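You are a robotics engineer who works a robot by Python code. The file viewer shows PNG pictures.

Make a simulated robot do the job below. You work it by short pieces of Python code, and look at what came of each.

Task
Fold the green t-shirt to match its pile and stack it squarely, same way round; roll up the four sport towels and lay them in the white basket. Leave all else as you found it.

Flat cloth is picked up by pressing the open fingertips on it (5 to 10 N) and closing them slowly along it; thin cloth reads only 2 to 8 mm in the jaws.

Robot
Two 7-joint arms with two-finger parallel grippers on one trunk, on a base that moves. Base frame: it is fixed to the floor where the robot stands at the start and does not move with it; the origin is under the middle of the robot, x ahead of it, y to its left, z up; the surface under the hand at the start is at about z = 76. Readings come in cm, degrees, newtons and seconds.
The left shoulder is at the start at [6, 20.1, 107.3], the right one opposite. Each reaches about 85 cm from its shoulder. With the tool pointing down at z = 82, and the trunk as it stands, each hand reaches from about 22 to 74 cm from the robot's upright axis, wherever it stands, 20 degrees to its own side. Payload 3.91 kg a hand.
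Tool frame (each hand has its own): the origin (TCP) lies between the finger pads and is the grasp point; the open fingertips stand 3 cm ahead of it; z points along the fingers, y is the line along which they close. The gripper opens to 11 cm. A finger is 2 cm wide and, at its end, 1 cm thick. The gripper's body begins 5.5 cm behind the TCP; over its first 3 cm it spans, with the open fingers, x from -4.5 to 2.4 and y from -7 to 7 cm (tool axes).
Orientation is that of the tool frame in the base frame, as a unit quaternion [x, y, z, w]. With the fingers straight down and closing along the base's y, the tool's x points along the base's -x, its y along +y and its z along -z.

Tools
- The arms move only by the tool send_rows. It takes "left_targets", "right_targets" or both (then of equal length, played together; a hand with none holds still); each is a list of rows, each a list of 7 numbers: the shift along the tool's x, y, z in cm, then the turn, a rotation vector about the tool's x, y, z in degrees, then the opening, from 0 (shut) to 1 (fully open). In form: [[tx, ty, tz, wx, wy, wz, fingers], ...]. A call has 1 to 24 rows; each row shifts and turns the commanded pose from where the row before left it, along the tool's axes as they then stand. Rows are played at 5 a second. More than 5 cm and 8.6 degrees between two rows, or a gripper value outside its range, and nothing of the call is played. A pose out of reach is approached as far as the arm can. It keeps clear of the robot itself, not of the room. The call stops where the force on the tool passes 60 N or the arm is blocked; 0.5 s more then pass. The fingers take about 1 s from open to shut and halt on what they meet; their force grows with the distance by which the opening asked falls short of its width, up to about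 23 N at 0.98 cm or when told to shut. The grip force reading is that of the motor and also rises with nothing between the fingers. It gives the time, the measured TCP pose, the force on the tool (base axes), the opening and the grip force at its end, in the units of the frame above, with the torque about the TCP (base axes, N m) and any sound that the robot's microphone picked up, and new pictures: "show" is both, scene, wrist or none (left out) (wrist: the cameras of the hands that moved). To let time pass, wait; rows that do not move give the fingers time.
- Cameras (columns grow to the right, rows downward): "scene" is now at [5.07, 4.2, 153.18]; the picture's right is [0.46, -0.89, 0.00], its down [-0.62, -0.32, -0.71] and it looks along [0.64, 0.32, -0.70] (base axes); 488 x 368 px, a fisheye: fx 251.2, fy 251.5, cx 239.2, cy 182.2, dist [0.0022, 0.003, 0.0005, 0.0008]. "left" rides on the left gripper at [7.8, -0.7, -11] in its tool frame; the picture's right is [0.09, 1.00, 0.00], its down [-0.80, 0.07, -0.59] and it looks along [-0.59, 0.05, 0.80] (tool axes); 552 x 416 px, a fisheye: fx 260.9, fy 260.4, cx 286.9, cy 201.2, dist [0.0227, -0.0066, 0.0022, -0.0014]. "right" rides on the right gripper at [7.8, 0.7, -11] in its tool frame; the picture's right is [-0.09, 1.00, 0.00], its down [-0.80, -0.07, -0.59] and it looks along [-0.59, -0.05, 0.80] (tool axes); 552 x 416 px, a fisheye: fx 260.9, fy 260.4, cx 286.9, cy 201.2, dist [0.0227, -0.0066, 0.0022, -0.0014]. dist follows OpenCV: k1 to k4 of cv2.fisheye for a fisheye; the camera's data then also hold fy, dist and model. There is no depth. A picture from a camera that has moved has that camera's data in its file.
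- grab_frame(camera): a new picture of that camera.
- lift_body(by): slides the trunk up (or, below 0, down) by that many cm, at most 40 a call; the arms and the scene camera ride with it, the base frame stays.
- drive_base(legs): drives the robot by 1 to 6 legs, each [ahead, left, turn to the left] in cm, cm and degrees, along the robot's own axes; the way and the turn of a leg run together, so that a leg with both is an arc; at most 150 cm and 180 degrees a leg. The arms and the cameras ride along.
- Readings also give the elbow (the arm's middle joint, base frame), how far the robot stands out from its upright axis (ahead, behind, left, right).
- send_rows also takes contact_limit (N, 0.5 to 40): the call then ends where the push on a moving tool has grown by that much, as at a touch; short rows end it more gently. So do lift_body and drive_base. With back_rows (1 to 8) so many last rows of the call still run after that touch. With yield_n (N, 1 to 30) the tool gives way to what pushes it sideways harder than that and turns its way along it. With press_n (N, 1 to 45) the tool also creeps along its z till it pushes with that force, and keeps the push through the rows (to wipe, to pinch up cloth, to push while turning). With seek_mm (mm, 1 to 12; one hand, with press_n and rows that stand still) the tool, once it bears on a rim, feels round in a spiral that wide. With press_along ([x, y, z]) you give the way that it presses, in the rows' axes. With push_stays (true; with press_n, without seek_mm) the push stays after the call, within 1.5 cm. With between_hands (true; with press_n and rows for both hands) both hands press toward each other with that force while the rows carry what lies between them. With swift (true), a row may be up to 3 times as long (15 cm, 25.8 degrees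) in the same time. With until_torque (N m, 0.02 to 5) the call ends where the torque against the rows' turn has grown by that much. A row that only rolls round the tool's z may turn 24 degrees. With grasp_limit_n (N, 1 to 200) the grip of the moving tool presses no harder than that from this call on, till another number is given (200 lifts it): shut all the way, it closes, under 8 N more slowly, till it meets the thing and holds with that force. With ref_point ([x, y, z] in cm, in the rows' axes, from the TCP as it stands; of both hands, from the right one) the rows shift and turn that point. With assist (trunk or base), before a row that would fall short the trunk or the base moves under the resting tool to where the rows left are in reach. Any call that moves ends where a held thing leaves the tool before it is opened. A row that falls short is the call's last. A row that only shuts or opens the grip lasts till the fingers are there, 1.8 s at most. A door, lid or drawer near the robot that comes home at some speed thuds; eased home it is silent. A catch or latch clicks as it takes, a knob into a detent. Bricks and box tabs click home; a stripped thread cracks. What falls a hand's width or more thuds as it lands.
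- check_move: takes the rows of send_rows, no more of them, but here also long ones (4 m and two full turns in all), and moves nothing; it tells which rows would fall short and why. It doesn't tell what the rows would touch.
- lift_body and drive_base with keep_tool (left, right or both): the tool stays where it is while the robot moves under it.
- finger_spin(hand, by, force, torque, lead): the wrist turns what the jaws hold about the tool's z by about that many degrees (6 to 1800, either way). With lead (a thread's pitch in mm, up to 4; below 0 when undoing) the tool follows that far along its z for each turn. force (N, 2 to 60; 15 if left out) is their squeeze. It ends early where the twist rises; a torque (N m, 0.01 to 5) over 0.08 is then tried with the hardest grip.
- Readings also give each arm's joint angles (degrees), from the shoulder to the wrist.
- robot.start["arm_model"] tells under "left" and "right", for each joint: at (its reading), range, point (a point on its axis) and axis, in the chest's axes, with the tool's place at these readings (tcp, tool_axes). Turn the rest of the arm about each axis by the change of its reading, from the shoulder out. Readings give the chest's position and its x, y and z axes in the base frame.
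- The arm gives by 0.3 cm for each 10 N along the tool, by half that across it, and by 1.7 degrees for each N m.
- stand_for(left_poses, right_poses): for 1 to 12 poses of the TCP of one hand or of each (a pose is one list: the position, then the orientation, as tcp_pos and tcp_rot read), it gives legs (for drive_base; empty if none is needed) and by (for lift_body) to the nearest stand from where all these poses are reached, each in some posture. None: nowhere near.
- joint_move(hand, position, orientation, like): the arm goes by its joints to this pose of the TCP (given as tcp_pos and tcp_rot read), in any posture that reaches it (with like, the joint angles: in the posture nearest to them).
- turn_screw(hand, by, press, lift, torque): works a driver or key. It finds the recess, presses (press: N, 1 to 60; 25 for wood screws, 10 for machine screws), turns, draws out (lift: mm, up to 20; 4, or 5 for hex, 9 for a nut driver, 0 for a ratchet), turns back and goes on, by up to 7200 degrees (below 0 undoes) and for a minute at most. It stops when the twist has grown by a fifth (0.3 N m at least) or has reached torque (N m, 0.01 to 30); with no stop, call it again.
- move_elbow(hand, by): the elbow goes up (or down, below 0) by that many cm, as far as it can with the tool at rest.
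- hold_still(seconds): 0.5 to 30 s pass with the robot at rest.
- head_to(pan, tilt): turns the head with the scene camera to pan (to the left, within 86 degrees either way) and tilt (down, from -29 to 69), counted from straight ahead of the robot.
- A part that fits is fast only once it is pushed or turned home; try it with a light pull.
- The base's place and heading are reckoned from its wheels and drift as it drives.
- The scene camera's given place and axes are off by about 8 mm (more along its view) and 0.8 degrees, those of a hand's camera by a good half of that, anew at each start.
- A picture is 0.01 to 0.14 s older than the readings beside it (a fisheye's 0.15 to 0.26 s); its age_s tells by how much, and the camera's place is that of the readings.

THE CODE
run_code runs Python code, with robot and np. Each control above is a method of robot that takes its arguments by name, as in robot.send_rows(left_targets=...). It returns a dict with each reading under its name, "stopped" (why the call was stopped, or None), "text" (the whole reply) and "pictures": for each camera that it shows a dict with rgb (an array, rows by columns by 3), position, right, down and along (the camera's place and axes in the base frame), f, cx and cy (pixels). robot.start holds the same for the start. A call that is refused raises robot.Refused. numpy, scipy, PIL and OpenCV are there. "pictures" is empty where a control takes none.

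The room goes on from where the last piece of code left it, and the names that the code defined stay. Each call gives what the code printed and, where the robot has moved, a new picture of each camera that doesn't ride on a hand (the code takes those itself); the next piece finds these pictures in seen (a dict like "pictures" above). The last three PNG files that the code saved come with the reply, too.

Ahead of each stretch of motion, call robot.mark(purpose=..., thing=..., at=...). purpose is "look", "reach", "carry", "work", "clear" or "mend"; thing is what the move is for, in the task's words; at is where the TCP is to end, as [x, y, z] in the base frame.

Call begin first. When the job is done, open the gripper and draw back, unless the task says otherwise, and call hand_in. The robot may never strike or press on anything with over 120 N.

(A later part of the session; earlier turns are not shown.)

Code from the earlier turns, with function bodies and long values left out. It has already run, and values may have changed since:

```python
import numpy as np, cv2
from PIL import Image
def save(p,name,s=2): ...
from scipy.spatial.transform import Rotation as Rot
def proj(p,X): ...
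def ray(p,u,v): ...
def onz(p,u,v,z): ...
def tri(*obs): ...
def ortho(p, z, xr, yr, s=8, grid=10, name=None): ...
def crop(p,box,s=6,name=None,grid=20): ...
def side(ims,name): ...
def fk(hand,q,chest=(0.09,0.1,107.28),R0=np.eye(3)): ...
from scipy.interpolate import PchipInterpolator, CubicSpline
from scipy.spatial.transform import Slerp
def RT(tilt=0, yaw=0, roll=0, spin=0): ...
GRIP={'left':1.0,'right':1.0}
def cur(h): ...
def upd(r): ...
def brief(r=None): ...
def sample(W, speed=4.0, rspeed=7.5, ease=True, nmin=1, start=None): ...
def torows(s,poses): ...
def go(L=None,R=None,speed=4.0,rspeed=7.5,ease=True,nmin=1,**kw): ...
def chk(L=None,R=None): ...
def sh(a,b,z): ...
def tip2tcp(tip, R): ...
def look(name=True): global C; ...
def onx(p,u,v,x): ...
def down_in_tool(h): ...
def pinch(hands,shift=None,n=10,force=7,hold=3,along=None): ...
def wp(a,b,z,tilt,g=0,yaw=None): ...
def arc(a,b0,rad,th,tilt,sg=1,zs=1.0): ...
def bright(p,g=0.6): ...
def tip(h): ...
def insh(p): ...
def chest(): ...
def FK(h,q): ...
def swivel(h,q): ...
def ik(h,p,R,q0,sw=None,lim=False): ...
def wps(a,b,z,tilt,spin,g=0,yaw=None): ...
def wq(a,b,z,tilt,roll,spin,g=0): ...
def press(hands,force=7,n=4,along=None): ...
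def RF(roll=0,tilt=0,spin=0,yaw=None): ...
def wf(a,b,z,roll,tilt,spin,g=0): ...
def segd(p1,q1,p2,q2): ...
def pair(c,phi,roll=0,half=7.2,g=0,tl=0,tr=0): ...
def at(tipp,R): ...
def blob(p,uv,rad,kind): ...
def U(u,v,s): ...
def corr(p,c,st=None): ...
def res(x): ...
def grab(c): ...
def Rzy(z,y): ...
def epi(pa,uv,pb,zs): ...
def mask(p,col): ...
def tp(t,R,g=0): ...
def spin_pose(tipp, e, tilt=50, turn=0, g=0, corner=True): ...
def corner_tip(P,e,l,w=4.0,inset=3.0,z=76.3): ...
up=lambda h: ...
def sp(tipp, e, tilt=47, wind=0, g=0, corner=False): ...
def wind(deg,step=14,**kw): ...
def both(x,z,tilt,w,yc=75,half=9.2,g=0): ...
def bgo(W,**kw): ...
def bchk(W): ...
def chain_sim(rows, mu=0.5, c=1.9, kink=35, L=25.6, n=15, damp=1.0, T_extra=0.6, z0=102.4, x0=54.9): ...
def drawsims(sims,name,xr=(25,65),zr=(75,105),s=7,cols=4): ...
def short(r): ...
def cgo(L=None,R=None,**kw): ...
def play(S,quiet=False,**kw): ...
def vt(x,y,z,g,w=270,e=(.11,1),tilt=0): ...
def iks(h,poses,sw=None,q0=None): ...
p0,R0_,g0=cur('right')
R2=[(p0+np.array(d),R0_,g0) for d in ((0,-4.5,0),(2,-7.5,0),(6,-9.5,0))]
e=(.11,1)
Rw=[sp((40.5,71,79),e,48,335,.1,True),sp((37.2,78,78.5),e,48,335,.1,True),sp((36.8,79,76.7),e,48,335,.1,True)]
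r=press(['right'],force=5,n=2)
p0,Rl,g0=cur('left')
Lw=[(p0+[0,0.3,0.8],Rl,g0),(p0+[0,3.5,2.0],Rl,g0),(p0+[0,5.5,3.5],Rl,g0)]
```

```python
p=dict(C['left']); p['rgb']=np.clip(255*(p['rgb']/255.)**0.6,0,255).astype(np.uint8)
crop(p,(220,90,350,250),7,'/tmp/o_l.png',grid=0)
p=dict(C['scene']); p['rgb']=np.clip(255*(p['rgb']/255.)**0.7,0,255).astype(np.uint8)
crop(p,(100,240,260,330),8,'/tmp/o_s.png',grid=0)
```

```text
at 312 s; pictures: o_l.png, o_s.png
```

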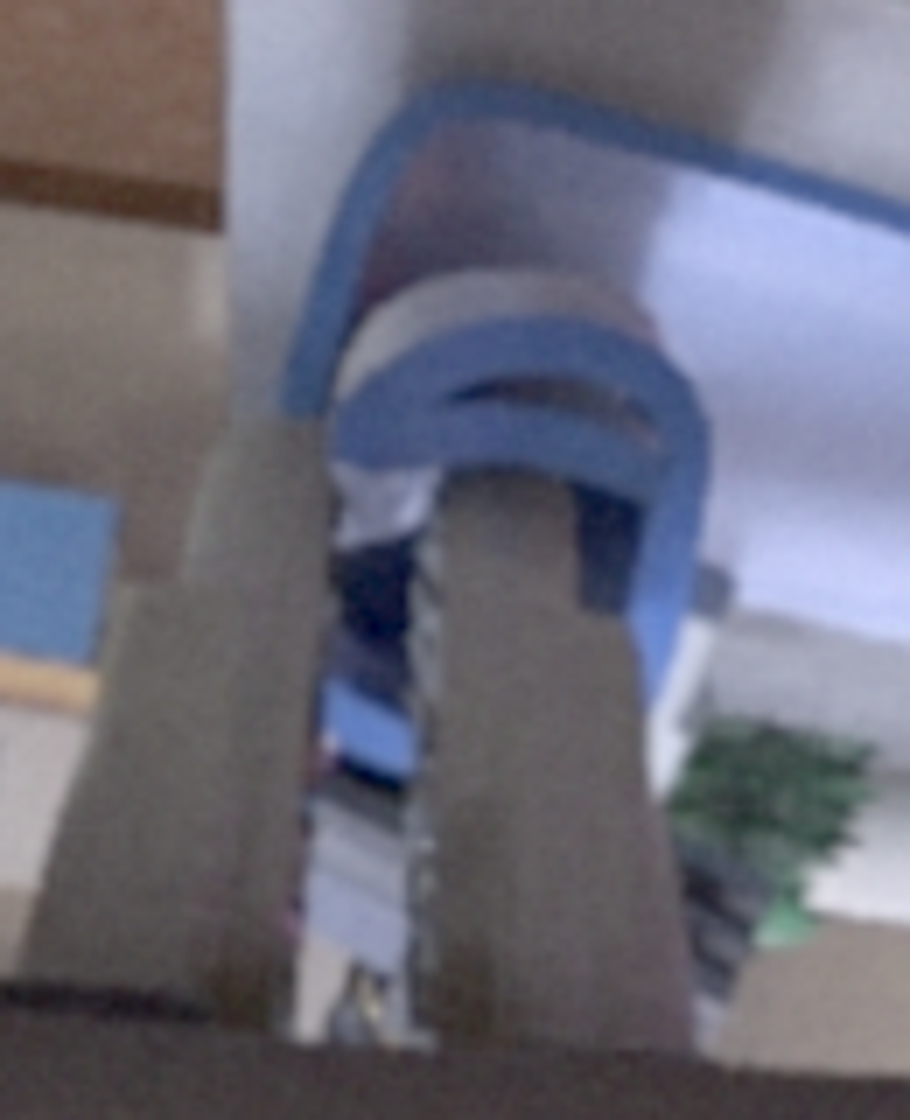

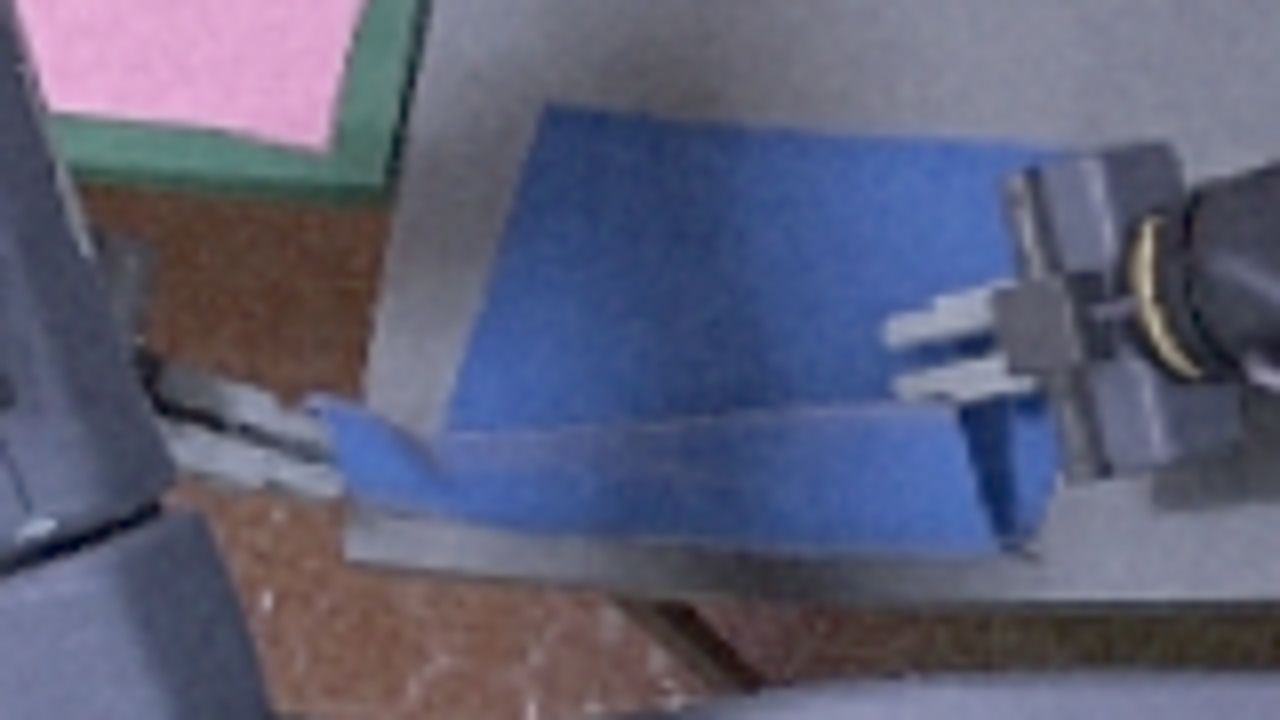

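```python
p0,Rl,g0=cur('left')
Lw=[(p0+[0.3,-2.5,-1.8],Rl,g0),(p0+[0.9,-6.3,-2.5],Rl,g0)]
robot.mark(purpose='mend',thing='blue sport towel',at=list(Lw[-1][0]))
cgo(L=Lw,speed=1.5)
look(); side([Image.fromarray(C[c]['rgb']).resize((736,555)) for c in ('left','right')],'/tmp/p_lr.png')
ortho(C['scene'],78,(22,52),(62,104),s=20,grid=5,name='/tmp/p_o.png')
```

```text
t 313.7 stopped: None
left [31.38 96.67 80.61] z [-0.04 -0.78 -0.62] y [ 1.    0.02 -0.08] F [-2.7, 2.2, 0.7] open 0.67 gf 0.3 elb [40.1, 101.5, 121.4] q [9.2, 59.8, -51.2, 120.9, 64.4, 73.5, 169.1]
right [36.21 77.47 79.28] z [ 0.08  0.74 -0.67] y [-0.93 -0.18 -0.31] F [0.6, 1.0, 4.1] open 1.06 gf 0.0 elb [38.3, 56.4, 123.4] q [-20.1, 66.2, -7.4, 124.2, 121.5, 38.9, 141.4]
["left joints allow a turn about the tool's z of: [360.0, -10.0]"]
at 314 s; pictures: scene, p_lr.png, p_o.png
```

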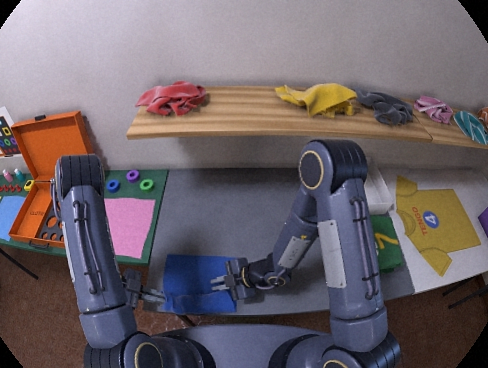

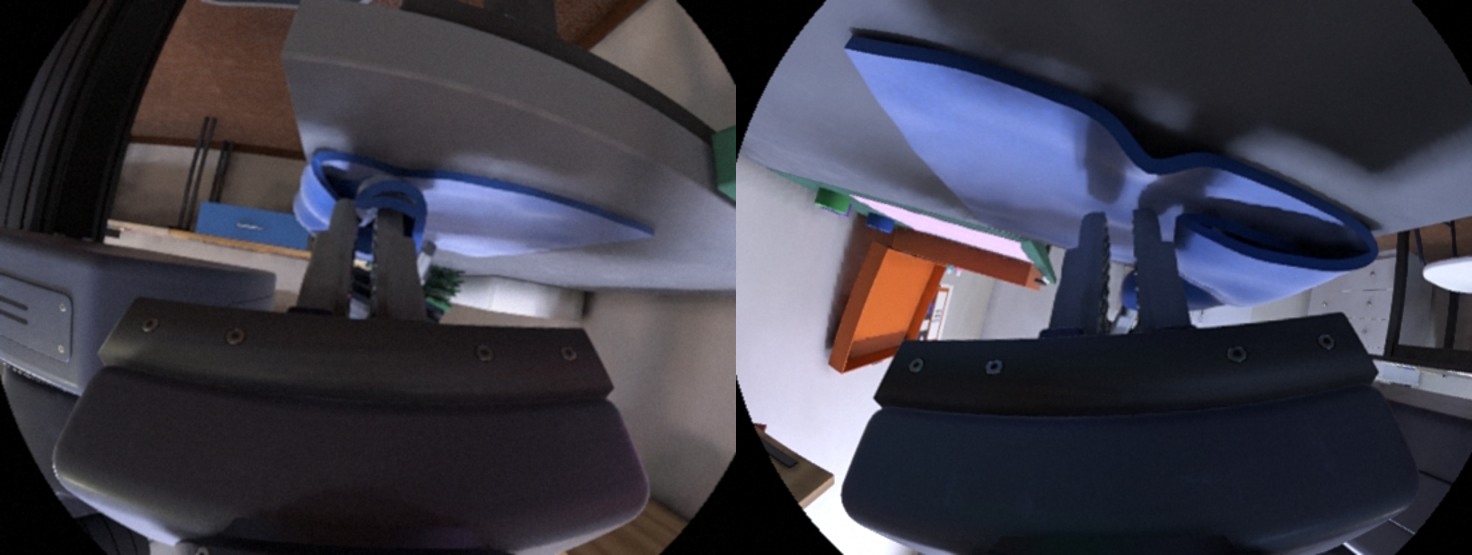

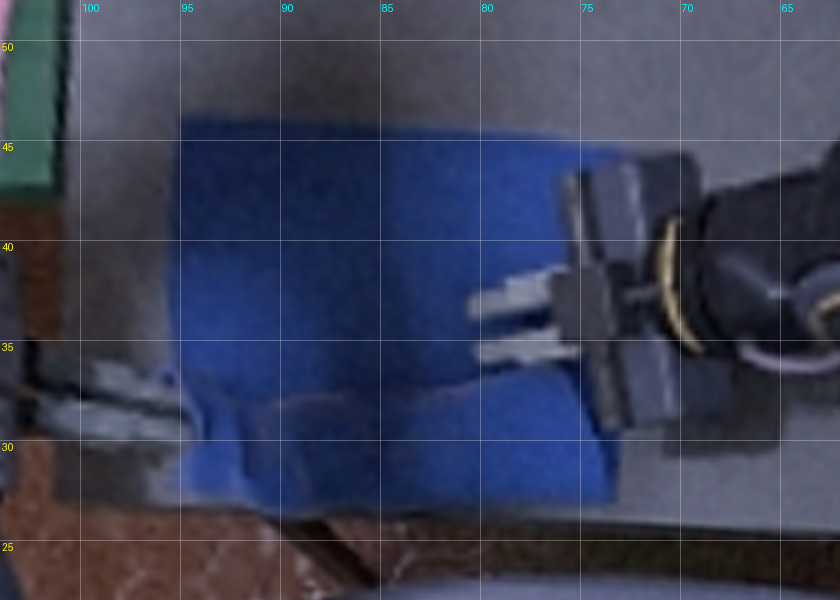

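```python
p0,Rl,g0=cur('left')
cgo(L=[(p0+[0,2.6,0.1],Rl,g0)],speed=1.3,quiet=True)
p0,Rl,g0=cur('left')
robot.mark(purpose='clear',thing='blue sport towel',at=list(p0+[0,4.5,2.5]))
r=upd(robot.send_rows(left_targets=[[0,0,0,0,0,0,.22]])); GRIP['left']=.22
a=grab('left')
cgo(L=[(p0+[0,4.5,2.0],Rl,.22)],speed=1.3)
look(); side([Image.fromarray(q['rgb']).resize((736,555)) for q in (a,C['left'])],'/tmp/q_lr.png')
ortho(C['scene'],78,(22,52),(62,104),s=20,grid=5,name='/tmp/q_o.png'); save(C['right'],'/tmp/q_r.png',2)
```

```text
t 321.9 stopped: None
left [ 31.3  103.72  82.77] z [-0.04 -0.79 -0.62] y [ 1.    0.02 -0.09] F [-2.5, 1.4, 0.3] open 2.46 gf 0.0 elb [39.0, 104.3, 121.7] q [14.5, 57.2, -57.8, 112.5, 55.5, 82.1, 171.5]
right [36.21 77.47 79.28] z [ 0.08  0.74 -0.67] y [-0.93 -0.18 -0.31] F [0.6, 1.0, 4.0] open 1.06 gf 0.1 elb [38.3, 56.4, 123.4] q [-20.1, 66.2, -7.4, 124.2, 121.5, 38.9, 141.4]
["left joints allow a turn about the tool's z of: [360.0, -10.0]"]
at 322 s; pictures: scene, q_lr.png, q_o.png, q_r.png
```

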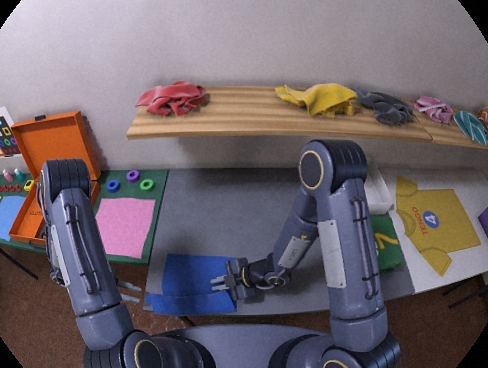

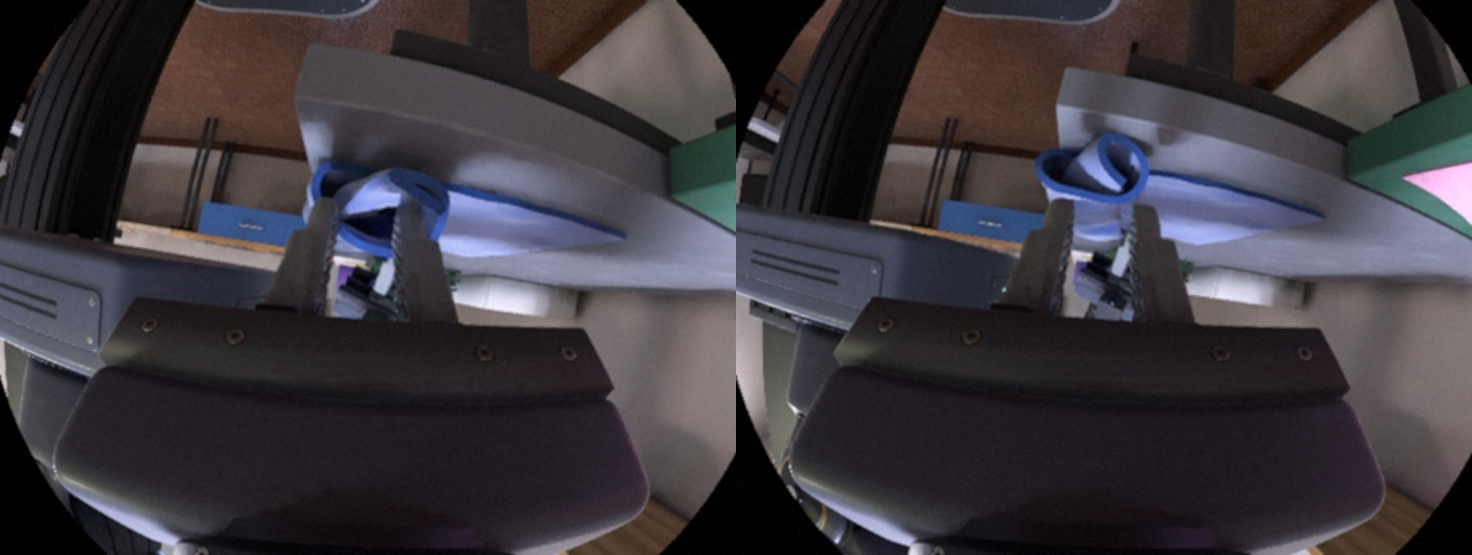

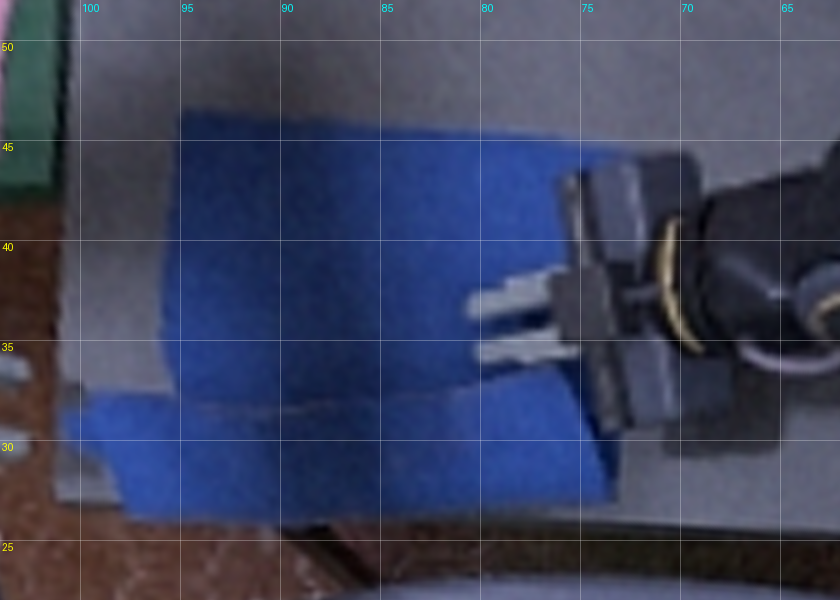

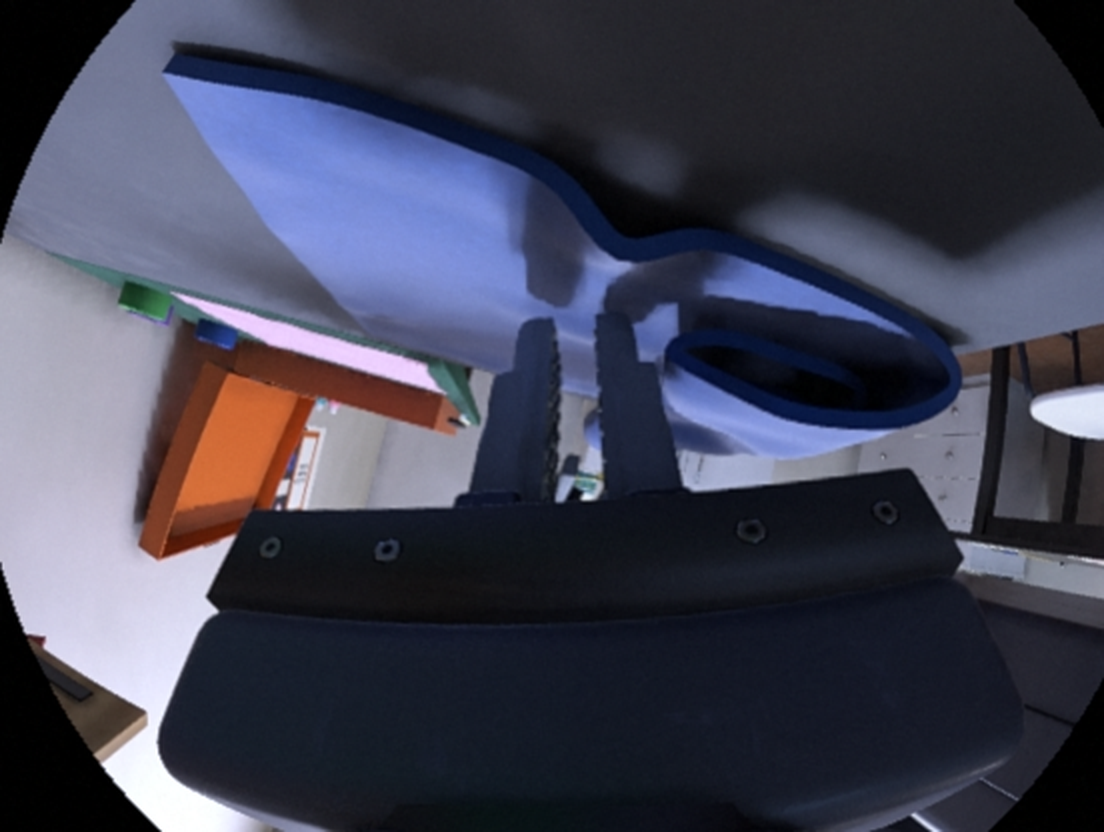

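```python
def sample(W,speed=4.0,rspeed=7.5,ease=True,nmin=1,start=None,big=False):
    full={h:[(start[h] if start else cur(h))]+[(np.array(p,float),R,g) for p,R,g in w] for h,w in W.items()}
    m=len(next(iter(full.values())))
    d=np.zeros(m-1)
    for h,w in full.items():
        assert len(w)==m
        for i in range(m-1):
            d[i]=max(d[i],np.linalg.norm(w[i+1][0]-w[i][0])/speed,np.degrees((w[i][1].inv()*w[i+1][1]).magnitude())/rspeed,1e-2)
    T=np.r_[0,np.cumsum(d)]
    n=max(nmin,int(np.ceil(T[-1]+(1 if ease else 0))))
    lt,lr=(14,24) if big else (4.95,8.5)
    while True:
        wgt=np.ones(n)
        if ease and n>=4: wgt[0]=wgt[-1]=.5
        ts=np.minimum(np.cumsum(wgt)/wgt.sum()*T[-1],T[-1])
        out={};ok=True
        for h,w in full.items():
            ps=PchipInterpolator(T,np.array([x[0] for x in w]))(ts)
            Rs=Slerp(T,Rot.concatenate([x[1] for x in w]))(ts)
            gs=np.interp(ts,T,[x[2] for x in w])
            out[h]=[(ps[i],Rs[i],gs[i]) for i in range(n)]
            rr=np.array(torows(w[0],out[h]))
            if np.linalg.norm(rr[:,:3],axis=1).max()>lt or np.linalg.norm(rr[:,3:6],axis=1).max()>lr: ok=False
        if ok: return out
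        n+=1
def go(L=None,R=None,speed=4.0,rspeed=7.5,ease=True,nmin=1,**kw):
    W={}
    if L: W['left']=L
    if R: W['right']=R
    big=rspeed>8.5 or speed>4.95
    if big: kw['swift']=True
    return play(sample(W,speed,rspeed,ease,nmin,big=big),**kw)
eL,eR=(0,-1),(0,1)
Lw=[sp((33,100,83),eL,52,320,.25),sp((36,96,83),eL,52,230,.25),sp((37.3,93.5,79),eL,52,180,.25,True),sp((37.3,93,76.6),eL,52,180,.25,True)]
Rw=[sp((36,77.5,82.5),eR,50,315,.3),sp((32,79,83.5),eR,52,230,.7),sp((29.8,80,81),eR,52,180,.8,True),sp((29.8,83.5,76.9),eR,52,180,.8,True)]
chk(Lw,Rw)
for h,w in (('left',Lw),('right',Rw)):
    Q=iks(h,w,sw=-15 if h=='right' else -25); print(h,Q[-1].round(0),Q[:,5].min().round(0),Q[:,4].max().round(0))
```

```text
every row is in reach
left [  6.  62. -47. 114.  70.  74.  -7.] 74.0 70.0
right [-54.  79. -27. 128. 129.  69.  -0.] 62.0 129.0
at 322 s; pictures: scene
```

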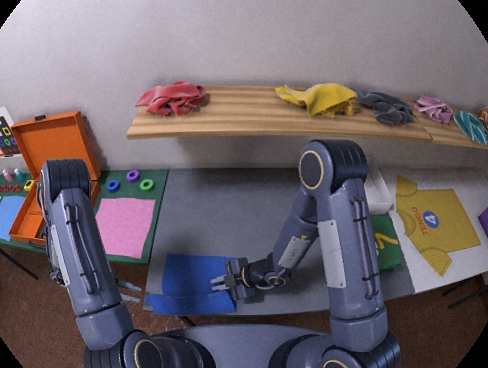

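```python
Rw[0]=sp((36,77.5,83.3),eR,50,315,.3); Rw[1]=sp((32,79,84.3),eR,52,230,.7)
robot.mark(purpose='mend',thing='blue sport towel',at=list(Rw[-1][0]))
cgo(Lw,Rw,speed=3.0,rspeed=13)
look(); side([Image.fromarray(C[c]['rgb']).resize((736,555)) for c in ('left','right')],'/tmp/r_lr.png')
ortho(C['scene'],78,(22,52),(62,104),s=20,grid=5,name='/tmp/r_o.png')
```

```text
t 326.3 stopped: None
left [37.29 94.71 79.16] z [ 0.   -0.79 -0.62] y [-1. -0. -0.] F [-2.6, 1.6, 0.5] open 2.75 gf 0.1 elb [33.9, 111.4, 123.0] q [30.7, 49.7, -14.4, 114.5, 48.5, 50.7, 7.3]
right [29.79 81.72 79.33] z [ 0.    0.79 -0.62] y [ 1. -0. -0.] F [0.2, 0.3, -0.5] open 8.86 gf 0.1 elb [33.8, 69.2, 122.8] q [-42.9, 75.1, -18.1, 128.1, 128.7, 59.1, -8.9]
["left joints allow a turn about the tool's z of: [270.0, -180.0]", "right joints allow a turn about the tool's z of: [210.0, -50.0]"]
at 326 s; pictures: scene, r_lr.png, r_o.png
```

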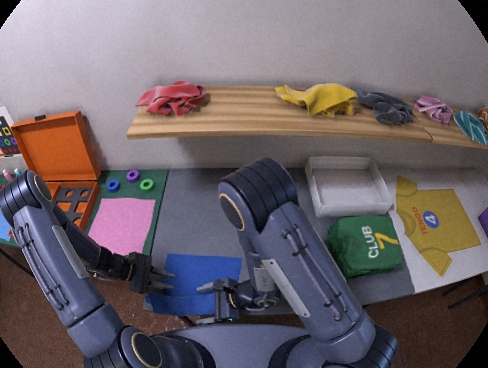

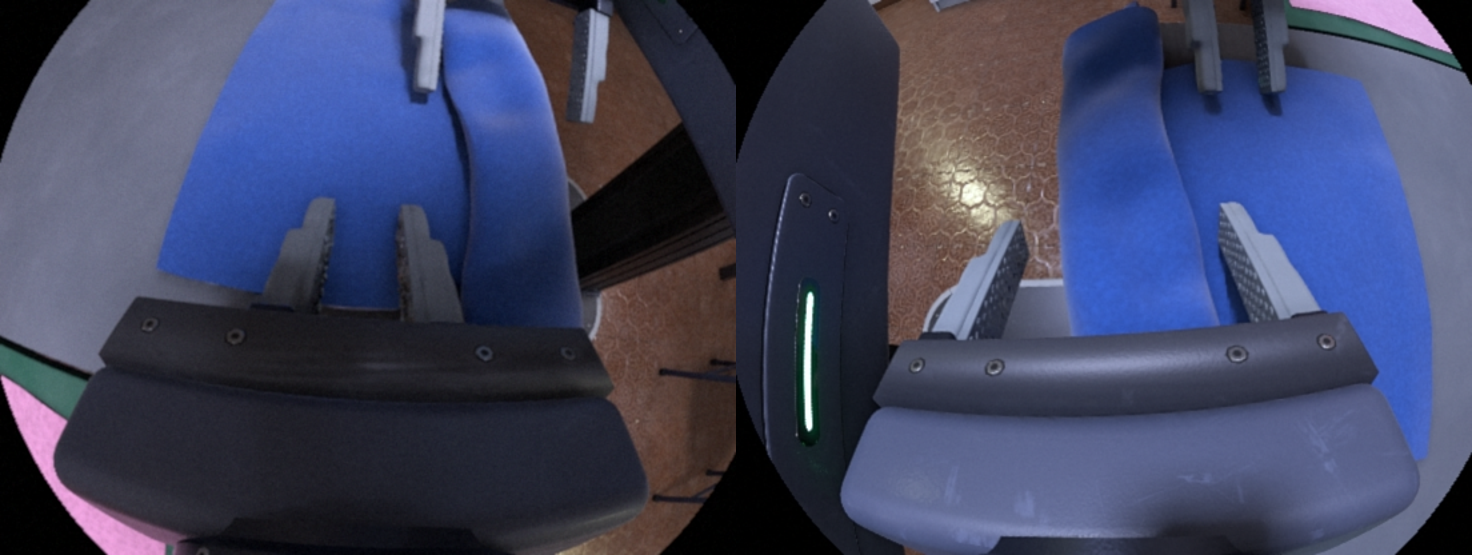

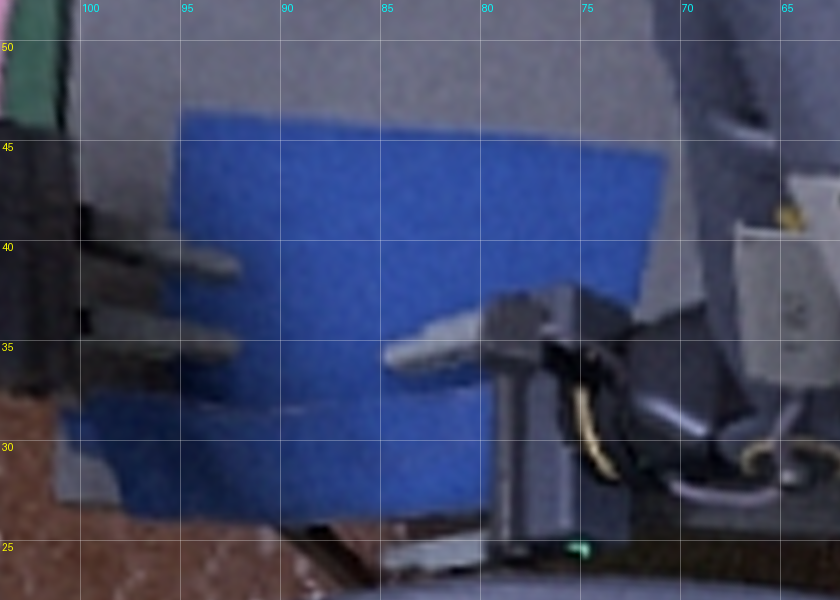

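```python
pl,Rl,gl=cur('left'); pr,Rr,gr=cur('right')
cgo([(pl+[0,0,-.35],Rl,gl)],[(pr+[.2,0,0],Rr,.18)],nmin=6,ease=False)
pl,Rl,gl=cur('left'); pr,Rr,gr=cur('right')
cgo(R=[(pr+[0,-1.5,.5],Rr,.18),(pr+[0,-5,.4],Rr,.18)],speed=1.2)
look(); side([Image.fromarray(C[c]['rgb']).resize((736,555)) for c in ('left','right')],'/tmp/s_lr.png')
ortho(C['scene'],78,(22,52),(62,104),s=20,grid=5,name='/tmp/s_o.png')
```

```text
t 330.3 stopped: None
left [37.3  94.72 78.93] z [ 0.   -0.79 -0.61] y [-1. -0. -0.] F [-2.0, 2.2, 6.1] open 2.75 gf 0.0 elb [34.0, 111.5, 122.7] q [31.0, 50.2, -14.3, 114.1, 48.6, 50.8, 7.0]
right [29.98 81.65 79.36] z [ 0.    0.79 -0.62] y [ 1.   -0.01 -0.  ] F [-0.6, 0.6, 0.9] open 1.98 gf 2.6 elb [33.8, 69.0, 122.8] q [-42.7, 74.9, -18.3, 127.9, 128.3, 59.0, -8.7]
["left joints allow a turn about the tool's z of: [270.0, -180.0]", "right joints allow a turn about the tool's z of: [210.0, -50.0]"]
t 331.9 stopped: None
left [37.29 94.71 78.94] z [ 0.   -0.79 -0.61] y [-1. -0. -0.] F [-2.0, 1.4, 5.5] open 2.75 gf 0.0 elb [34.0, 111.6, 122.7] q [31.0, 50.2, -14.3, 114.2, 48.6, 50.8, 7.0]
right [29.98 76.67 79.76] z [ 0.    0.79 -0.62] y [ 1. -0. -0.] F [0.3, 2.2, 0.1] open 1.95 gf 1.0 elb [35.6, 66.3, 122.5] q [-37.1, 73.8, -24.1, 132.1, 121.0, 63.7, -12.1]
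["right joints allow a turn about the tool's z of: [210.0, -50.0]"]
at 332 s; pictures: scene, s_lr.png, s_o.png
```

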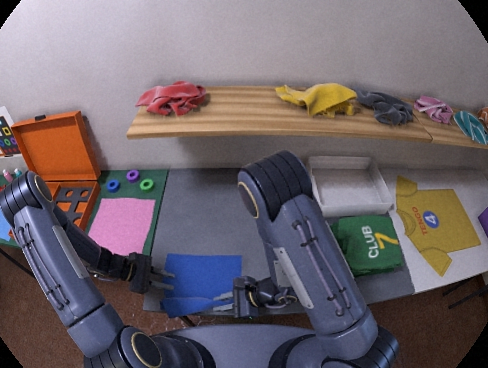

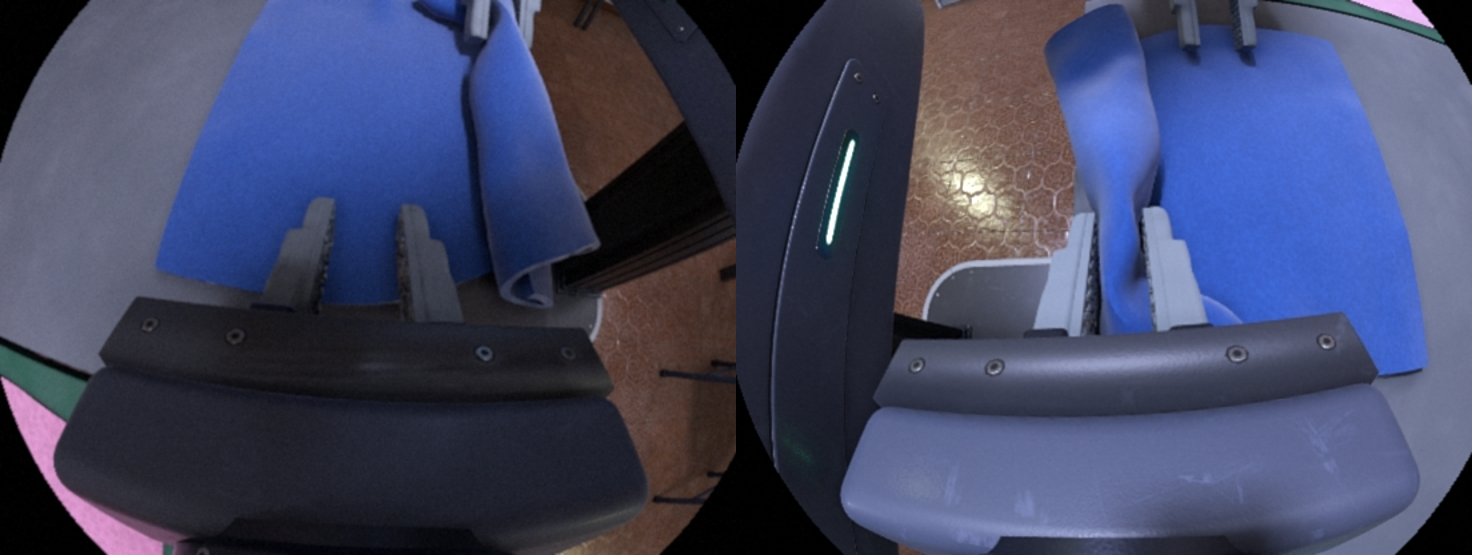

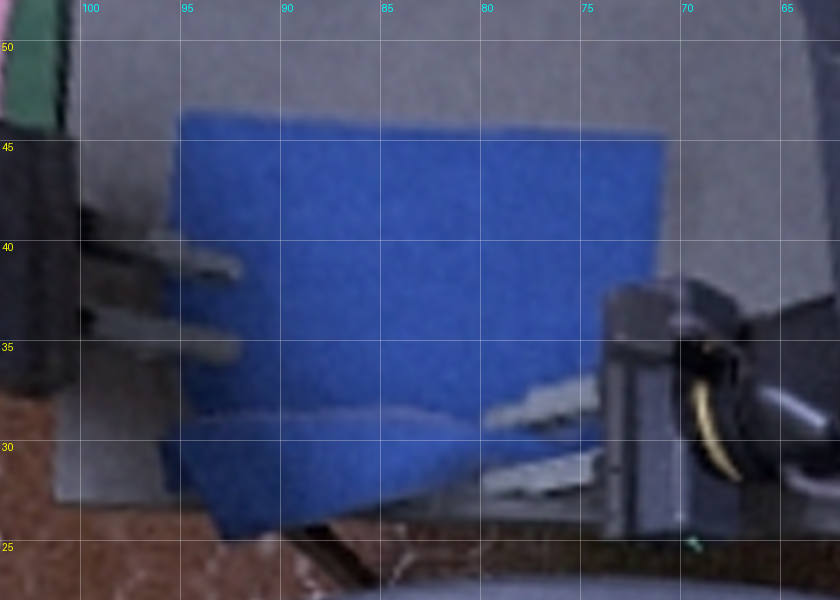

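```python
pr,Rr,gr=cur('right')
cgo(R=[(pr+[0,1.3,-.3],Rr,.18)],speed=1.0,quiet=True)
pl,Rl,gl=cur('left'); pr,Rr,gr=cur('right')
def plate(x,z,yc,half=5.8,tilt=62,g=.22,yaw=0):
    c,s=np.cos(np.radians(yaw)),np.sin(np.radians(yaw)); u=np.array([-s,c])
    return sp((x+half*u[0],yc+half*u[1],z),-u,tilt,180,g,True),sp((x-half*u[0],yc-half*u[1],z),u,tilt,180,g,True)
a=plate(27,82,83)
Lw=[(pl+[0,0,.2],Rl,gl),(pl+[0,0,1],Rl,gl),(pl+[-2,-1,5.5],Rl,gl),a[0]]
Rw=[(pr,Rr,.4),(pr+[0,0,.5],Rr,.62),(pr+[-.3,-1,5.5],Rr,.6),a[1]]
robot.mark(purpose='reach',thing='blue sport towel',at=[27,83,84])
r=upd(robot.send_rows(right_targets=[[0,0,0,0,0,0,.6]])); GRIP['right']=.6
cgo(Lw[2:],Rw[2:],speed=2.5)
look(); side([Image.fromarray(C[c]['rgb']).resize((736,555)) for c in ('left','right')],'/tmp/t_lr.png')
ortho(C['scene'],78,(22,52),(62,104),s=20,grid=5,name='/tmp/t_o.png')
```

```text
NOT MOVED: left hand would fall short: row 2 (row 2: the arm would meet the robot's body; short by 2.2 cm and 2.0 degrees; the last pose is in reach with the trunk moved by -5.0 cm; with assist the robot looks for a place from which the rows are in reach)
right hand would fall short: row 2 (row 2: the arm would meet the robot's body; short by 1.5 cm and 4.0 degrees; the last pose is in reach with the trunk moved by -10.0 cm; with assist the robot looks for a place from which the rows are in reach)
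Traceback (most recent call last):
  File "code118", line 12, in <module>
    cgo(Lw[2:],Rw[2:],speed=2.5)
    ~~~^^^^^^^^^^^^^^^^^^^^^^^^^
  File "code107", line 9, in cgo
    print('NOT MOVED:',r['text']); raise RuntimeError('reach')
                                   ^^^^^^^^^^^^^^^^^^^^^^^^^^^
RuntimeError: reach
at 334 s; pictures: scene
```

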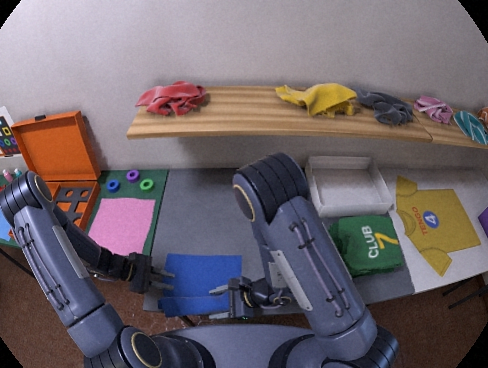

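```python
pl,Rl,gl=cur('left'); pr,Rr,gr=cur('right')
a=plate(29.3,82,83,tilt=58)
Lw=[(pl+[-1.5,-1,5.5],Rl,gl),a[0]]; Rw=[(pr+[-.3,-1,5.5],Rr,.6),a[1]]
b=plate(29.3,78.4,83,tilt=58); c=plate(40,78.4,83,tilt=58)
chk(Lw+[b[0],c[0]],Rw+[b[1],c[1]])
cgo(Lw,Rw,speed=2.5)
look(); side([Image.fromarray(C[c]['rgb']).resize((736,555)) for c in ('left','right')],'/tmp/t_lr.png')
ortho(C['scene'],78,(22,52),(62,104),s=20,grid=5,name='/tmp/t_o.png')
```

```text
every row is in reach
t 336.0 stopped: None
left [29.28 90.86 84.13] z [ 0.   -0.85 -0.53] y [-1.  0. -0.] F [-2.9, 1.7, 0.3] open 2.46 gf 0.1 elb [30.3, 112.7, 126.0] q [35.6, 42.2, -13.9, 131.7, 49.3, 49.3, -3.2]
right [29.32 75.1  84.37] z [ 0.    0.85 -0.53] y [1.   0.   0.01] F [0.0, 0.3, -0.5] open 2.4 gf 0.1 elb [35.6, 62.5, 125.3] q [-33.1, 66.8, -26.3, 137.2, 113.1, 68.3, -13.6]
["left joints allow a turn about the tool's z of: [0.0, -20.0]", "right joints allow a turn about the tool's z of: [210.0, -80.0]"]
at 336 s; pictures: scene, t_lr.png, t_o.png
```

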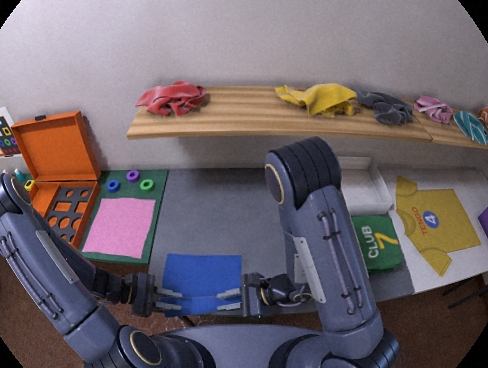

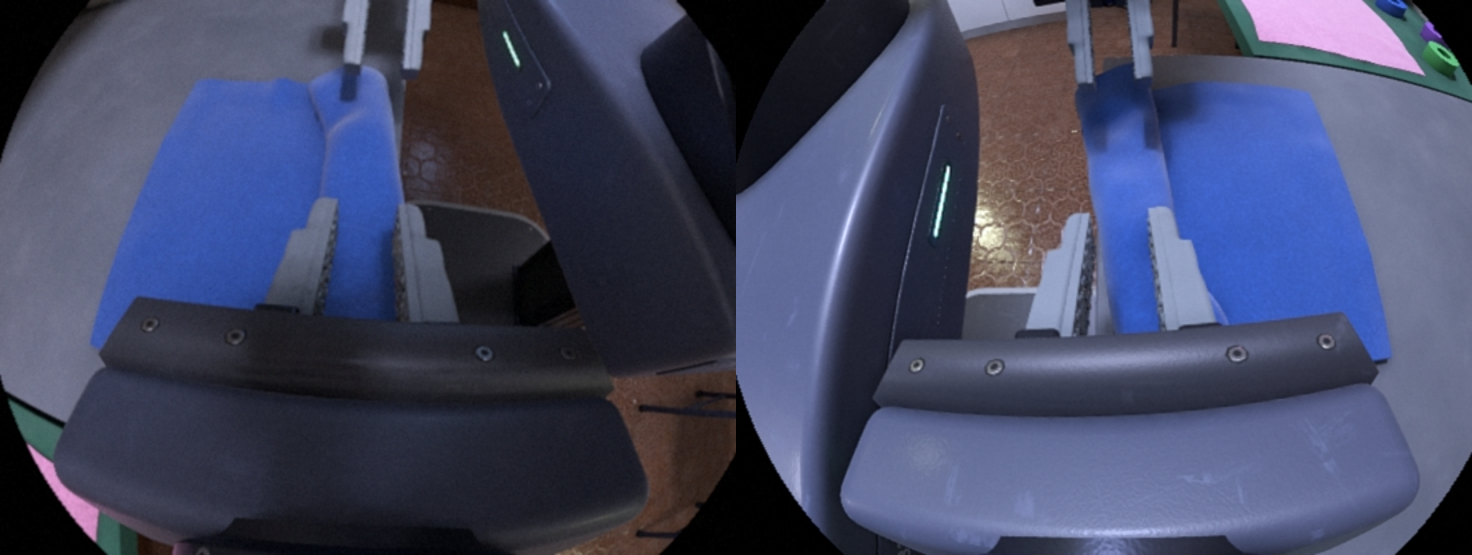

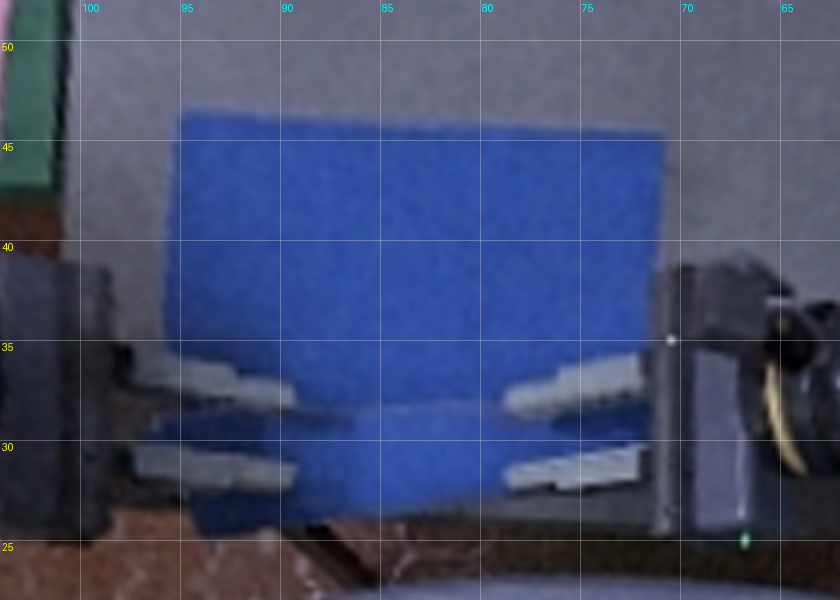

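```python
robot.mark(purpose='work',thing='blue sport towel',at=[38,83,80.5])
bgo([plate(29.3,78.9,83,tilt=58,g=.1),plate(30.3,78.45,83,tilt=58,g=.1),plate(35,78.4,83,tilt=58,g=.1)],speed=1.6)
look(); side([Image.fromarray(C[c]['rgb']).resize((736,555)) for c in ('left','right')],'/tmp/u_lr.png')
ortho(C['scene'],78,(22,52),(62,104),s=20,grid=5,name='/tmp/u_o.png')
```

```text
t 337.7 stopped: None
left [35.04 90.85 80.79] z [-0.   -0.85 -0.53] y [-1.  0. -0.] F [-2.8, 1.8, 0.4] open 1.12 gf 0.0 elb [33.6, 112.1, 122.7] q [32.4, 49.9, -10.9, 120.3, 51.5, 50.7, 2.9]
right [35.08 75.17 80.69] z [-0.    0.85 -0.53] y [ 1.  0. -0.] F [-0.1, 0.2, -0.3] open 1.15 gf 0.0 elb [37.4, 62.3, 122.5] q [-29.5, 71.6, -27.3, 124.0, 107.5, 66.3, -4.8]
["left joints allow a turn about the tool's z of: [280.0, -180.0]", "right joints allow a turn about the tool's z of: [180.0, -190.0]"]
at 338 s; pictures: scene, u_lr.png, u_o.png
```

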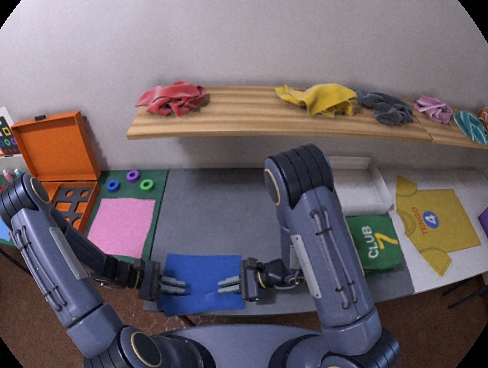

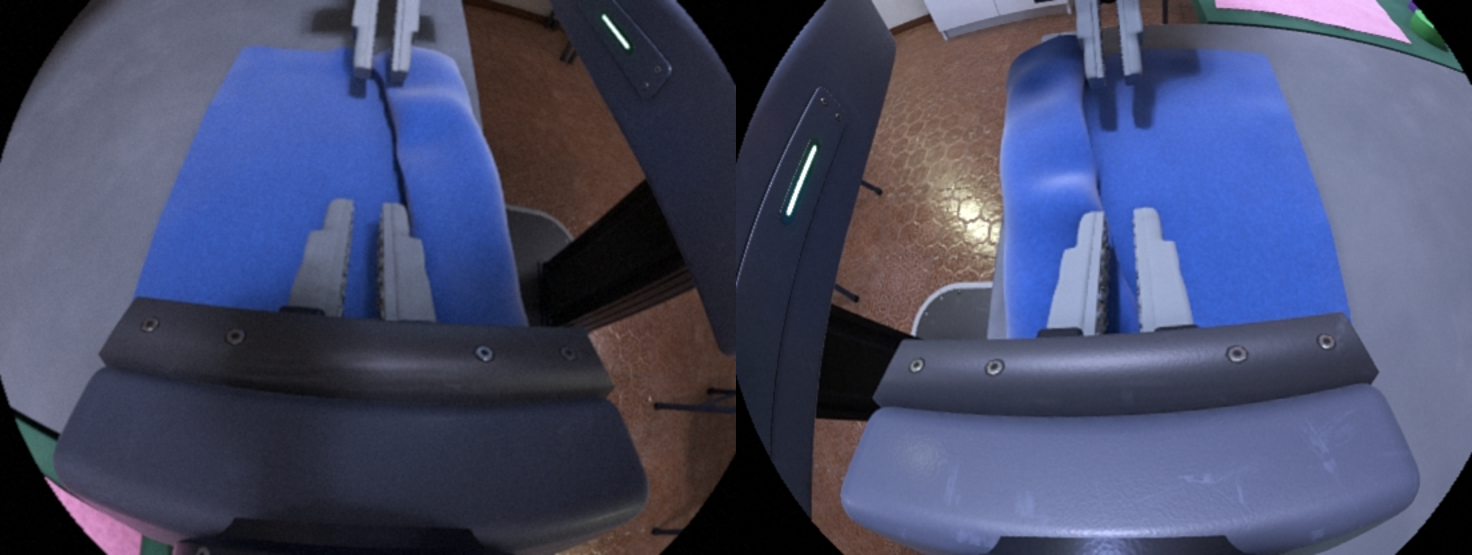

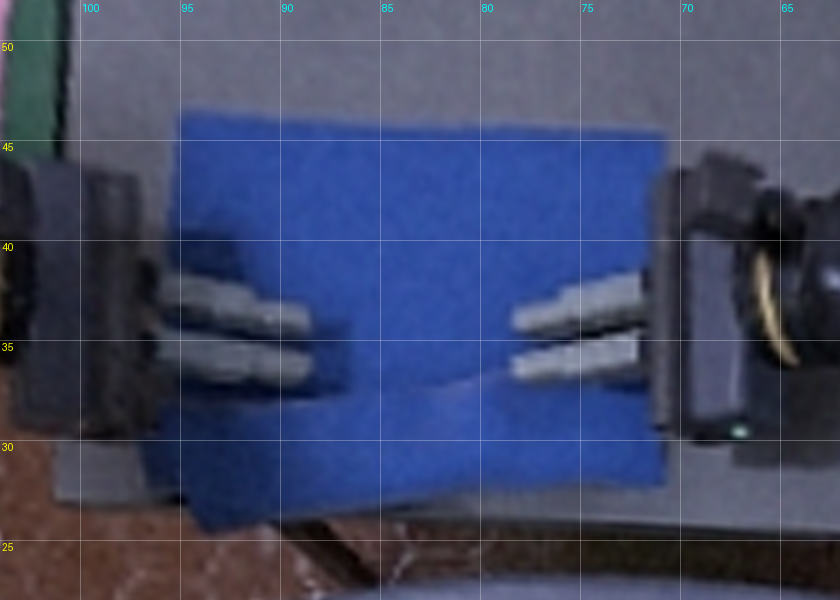

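```python
def pusher(P,e,tilt=55,w=158,g=.9):
    R=sp((0,0,0),e,tilt,w)[1]; x,y,z=R.as_matrix().T
    s=-np.sign(y[0])
    # P: pad-side lower corner of the rear finger
    return (np.array(P,float)-3*z+x-s*(g*11/2)*y,R,g)
def push2(xl,xr,z,yc,half=5.8,**kw):
    return pusher((xl,yc+half,z),(0,-1),**kw),pusher((xr,yc-half,z),(0,1),**kw)
xl,xr=26.3,27.5
A=[plate(33,82.5,83,tilt=57,g=.6),push2(xl-1,xr-1,81,83),push2(xl-1,xr-1,76.8,83)]
B=[push2(xl+dx,xr+dx,z,83) for dx,z in ((1.2,76.8),(3.8,78.3),(7,79.6),(11,79.3),(13,78.8))]
print([a[0][0].round(1) for a in A+B])
bchk(A+B)
```

```text
[array([33. , 90.8, 84.9]), array([29.5, 89.7, 85. ]), array([29.5, 89.7, 80.8]), array([31.7, 89.7, 80.8]), array([34.3, 89.7, 82.3]), array([37.5, 89.7, 83.6]), array([41.5, 89.7, 83.3]), array([43.5, 89.7, 82.8])]
left hand would fall short: row 3 (row 3: the arm would meet the robot's body; short by 3.3 cm and 1.0 degrees; another posture of the arm reaches the last pose; with assist the robot looks for a place from which the rows are in reach)
at 338 s; pictures: scene
```

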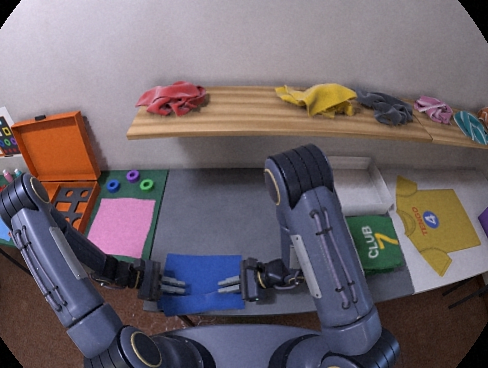

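```python
for w,g,tl in ((165,1.0,55),(170,1.0,55),(170,1.0,50),(175,1.0,55)):
    kw=dict(w=w,g=g,tilt=tl)
    A=[plate(33,82.5,83,tilt=57,g=.6),push2(xl-.8,xr-.8,81,83,**kw),push2(xl-.8,xr-.8,76.7,83,**kw)]
    B=[push2(xl+dx,xr+dx,z,83,**kw) for dx,z in ((1.2,76.7),(3.8,78.3),(7,79.6),(11,79.3),(13,78.8))]
    print(w,g,tl); bchk(A+B)
```

```text
165 1.0 55
every row is in reach
170 1.0 55
every row is in reach
170 1.0 50
every row is in reach
175 1.0 55
every row is in reach
at 338 s; pictures: scene
```

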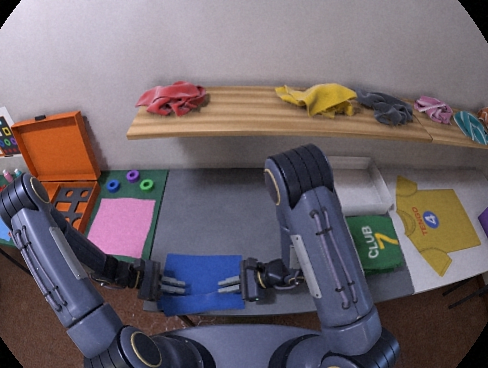

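```python
kw=dict(w=166,g=1.0,tilt=55); xl,xr=26.1,27.5
A=[plate(33.5,82.5,83,tilt=57,g=.6),push2(xl-.8,xr-.8,81,83,**kw),push2(xl-.8,xr-.8,76.7,83,**kw)]
B=[push2(xl+dx,xr+dx*.93,z,83,**kw) for dx,z in ((1.3,76.7),(3.8,78.3),(6.2,79.5))]
robot.mark(purpose='work',thing='blue sport towel',at=[38,83,83])
bgo(A,speed=3,quiet=True)
a=look()
bgo(B,speed=1.5)
look(); side([Image.fromarray(q[c]['rgb']).resize((552,416)) for q in (a,C) for c in ('left','right')][2:],'/tmp/v_lr.png')
side([Image.fromarray(a[c]['rgb']).resize((552,416)) for c in ('left','right')],'/tmp/v_lr0.png')
ortho(C['scene'],78,(22,56),(62,104),s=20,grid=5,name='/tmp/v_o.png')
```

```text
t 341.2 stopped: None
left [37.42 89.92 83.2 ] z [ 0.   -0.82 -0.57] y [-0.97  0.14 -0.2 ] F [-2.7, 1.7, 0.5] open 10.94 gf 0.1 elb [32.4, 110.7, 125.6] q [29.1, 44.5, -7.6, 121.0, 49.9, 47.8, -2.5]
right [38.35 76.   83.13] z [ 0.01  0.82 -0.57] y [0.97 0.13 0.2 ] F [0.2, 0.4, -0.5] open 11.01 gf 0.0 elb [34.9, 63.5, 125.7] q [-35.4, 66.7, -31.0, 121.0, 104.5, 63.2, -7.9]
["left joints allow a turn about the tool's z of: [270.0, -190.0]", "right joints allow a turn about the tool's z of: [180.0, -190.0]"]
at 341 s; pictures: scene, v_lr.png, v_lr0.png, v_o.png
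```

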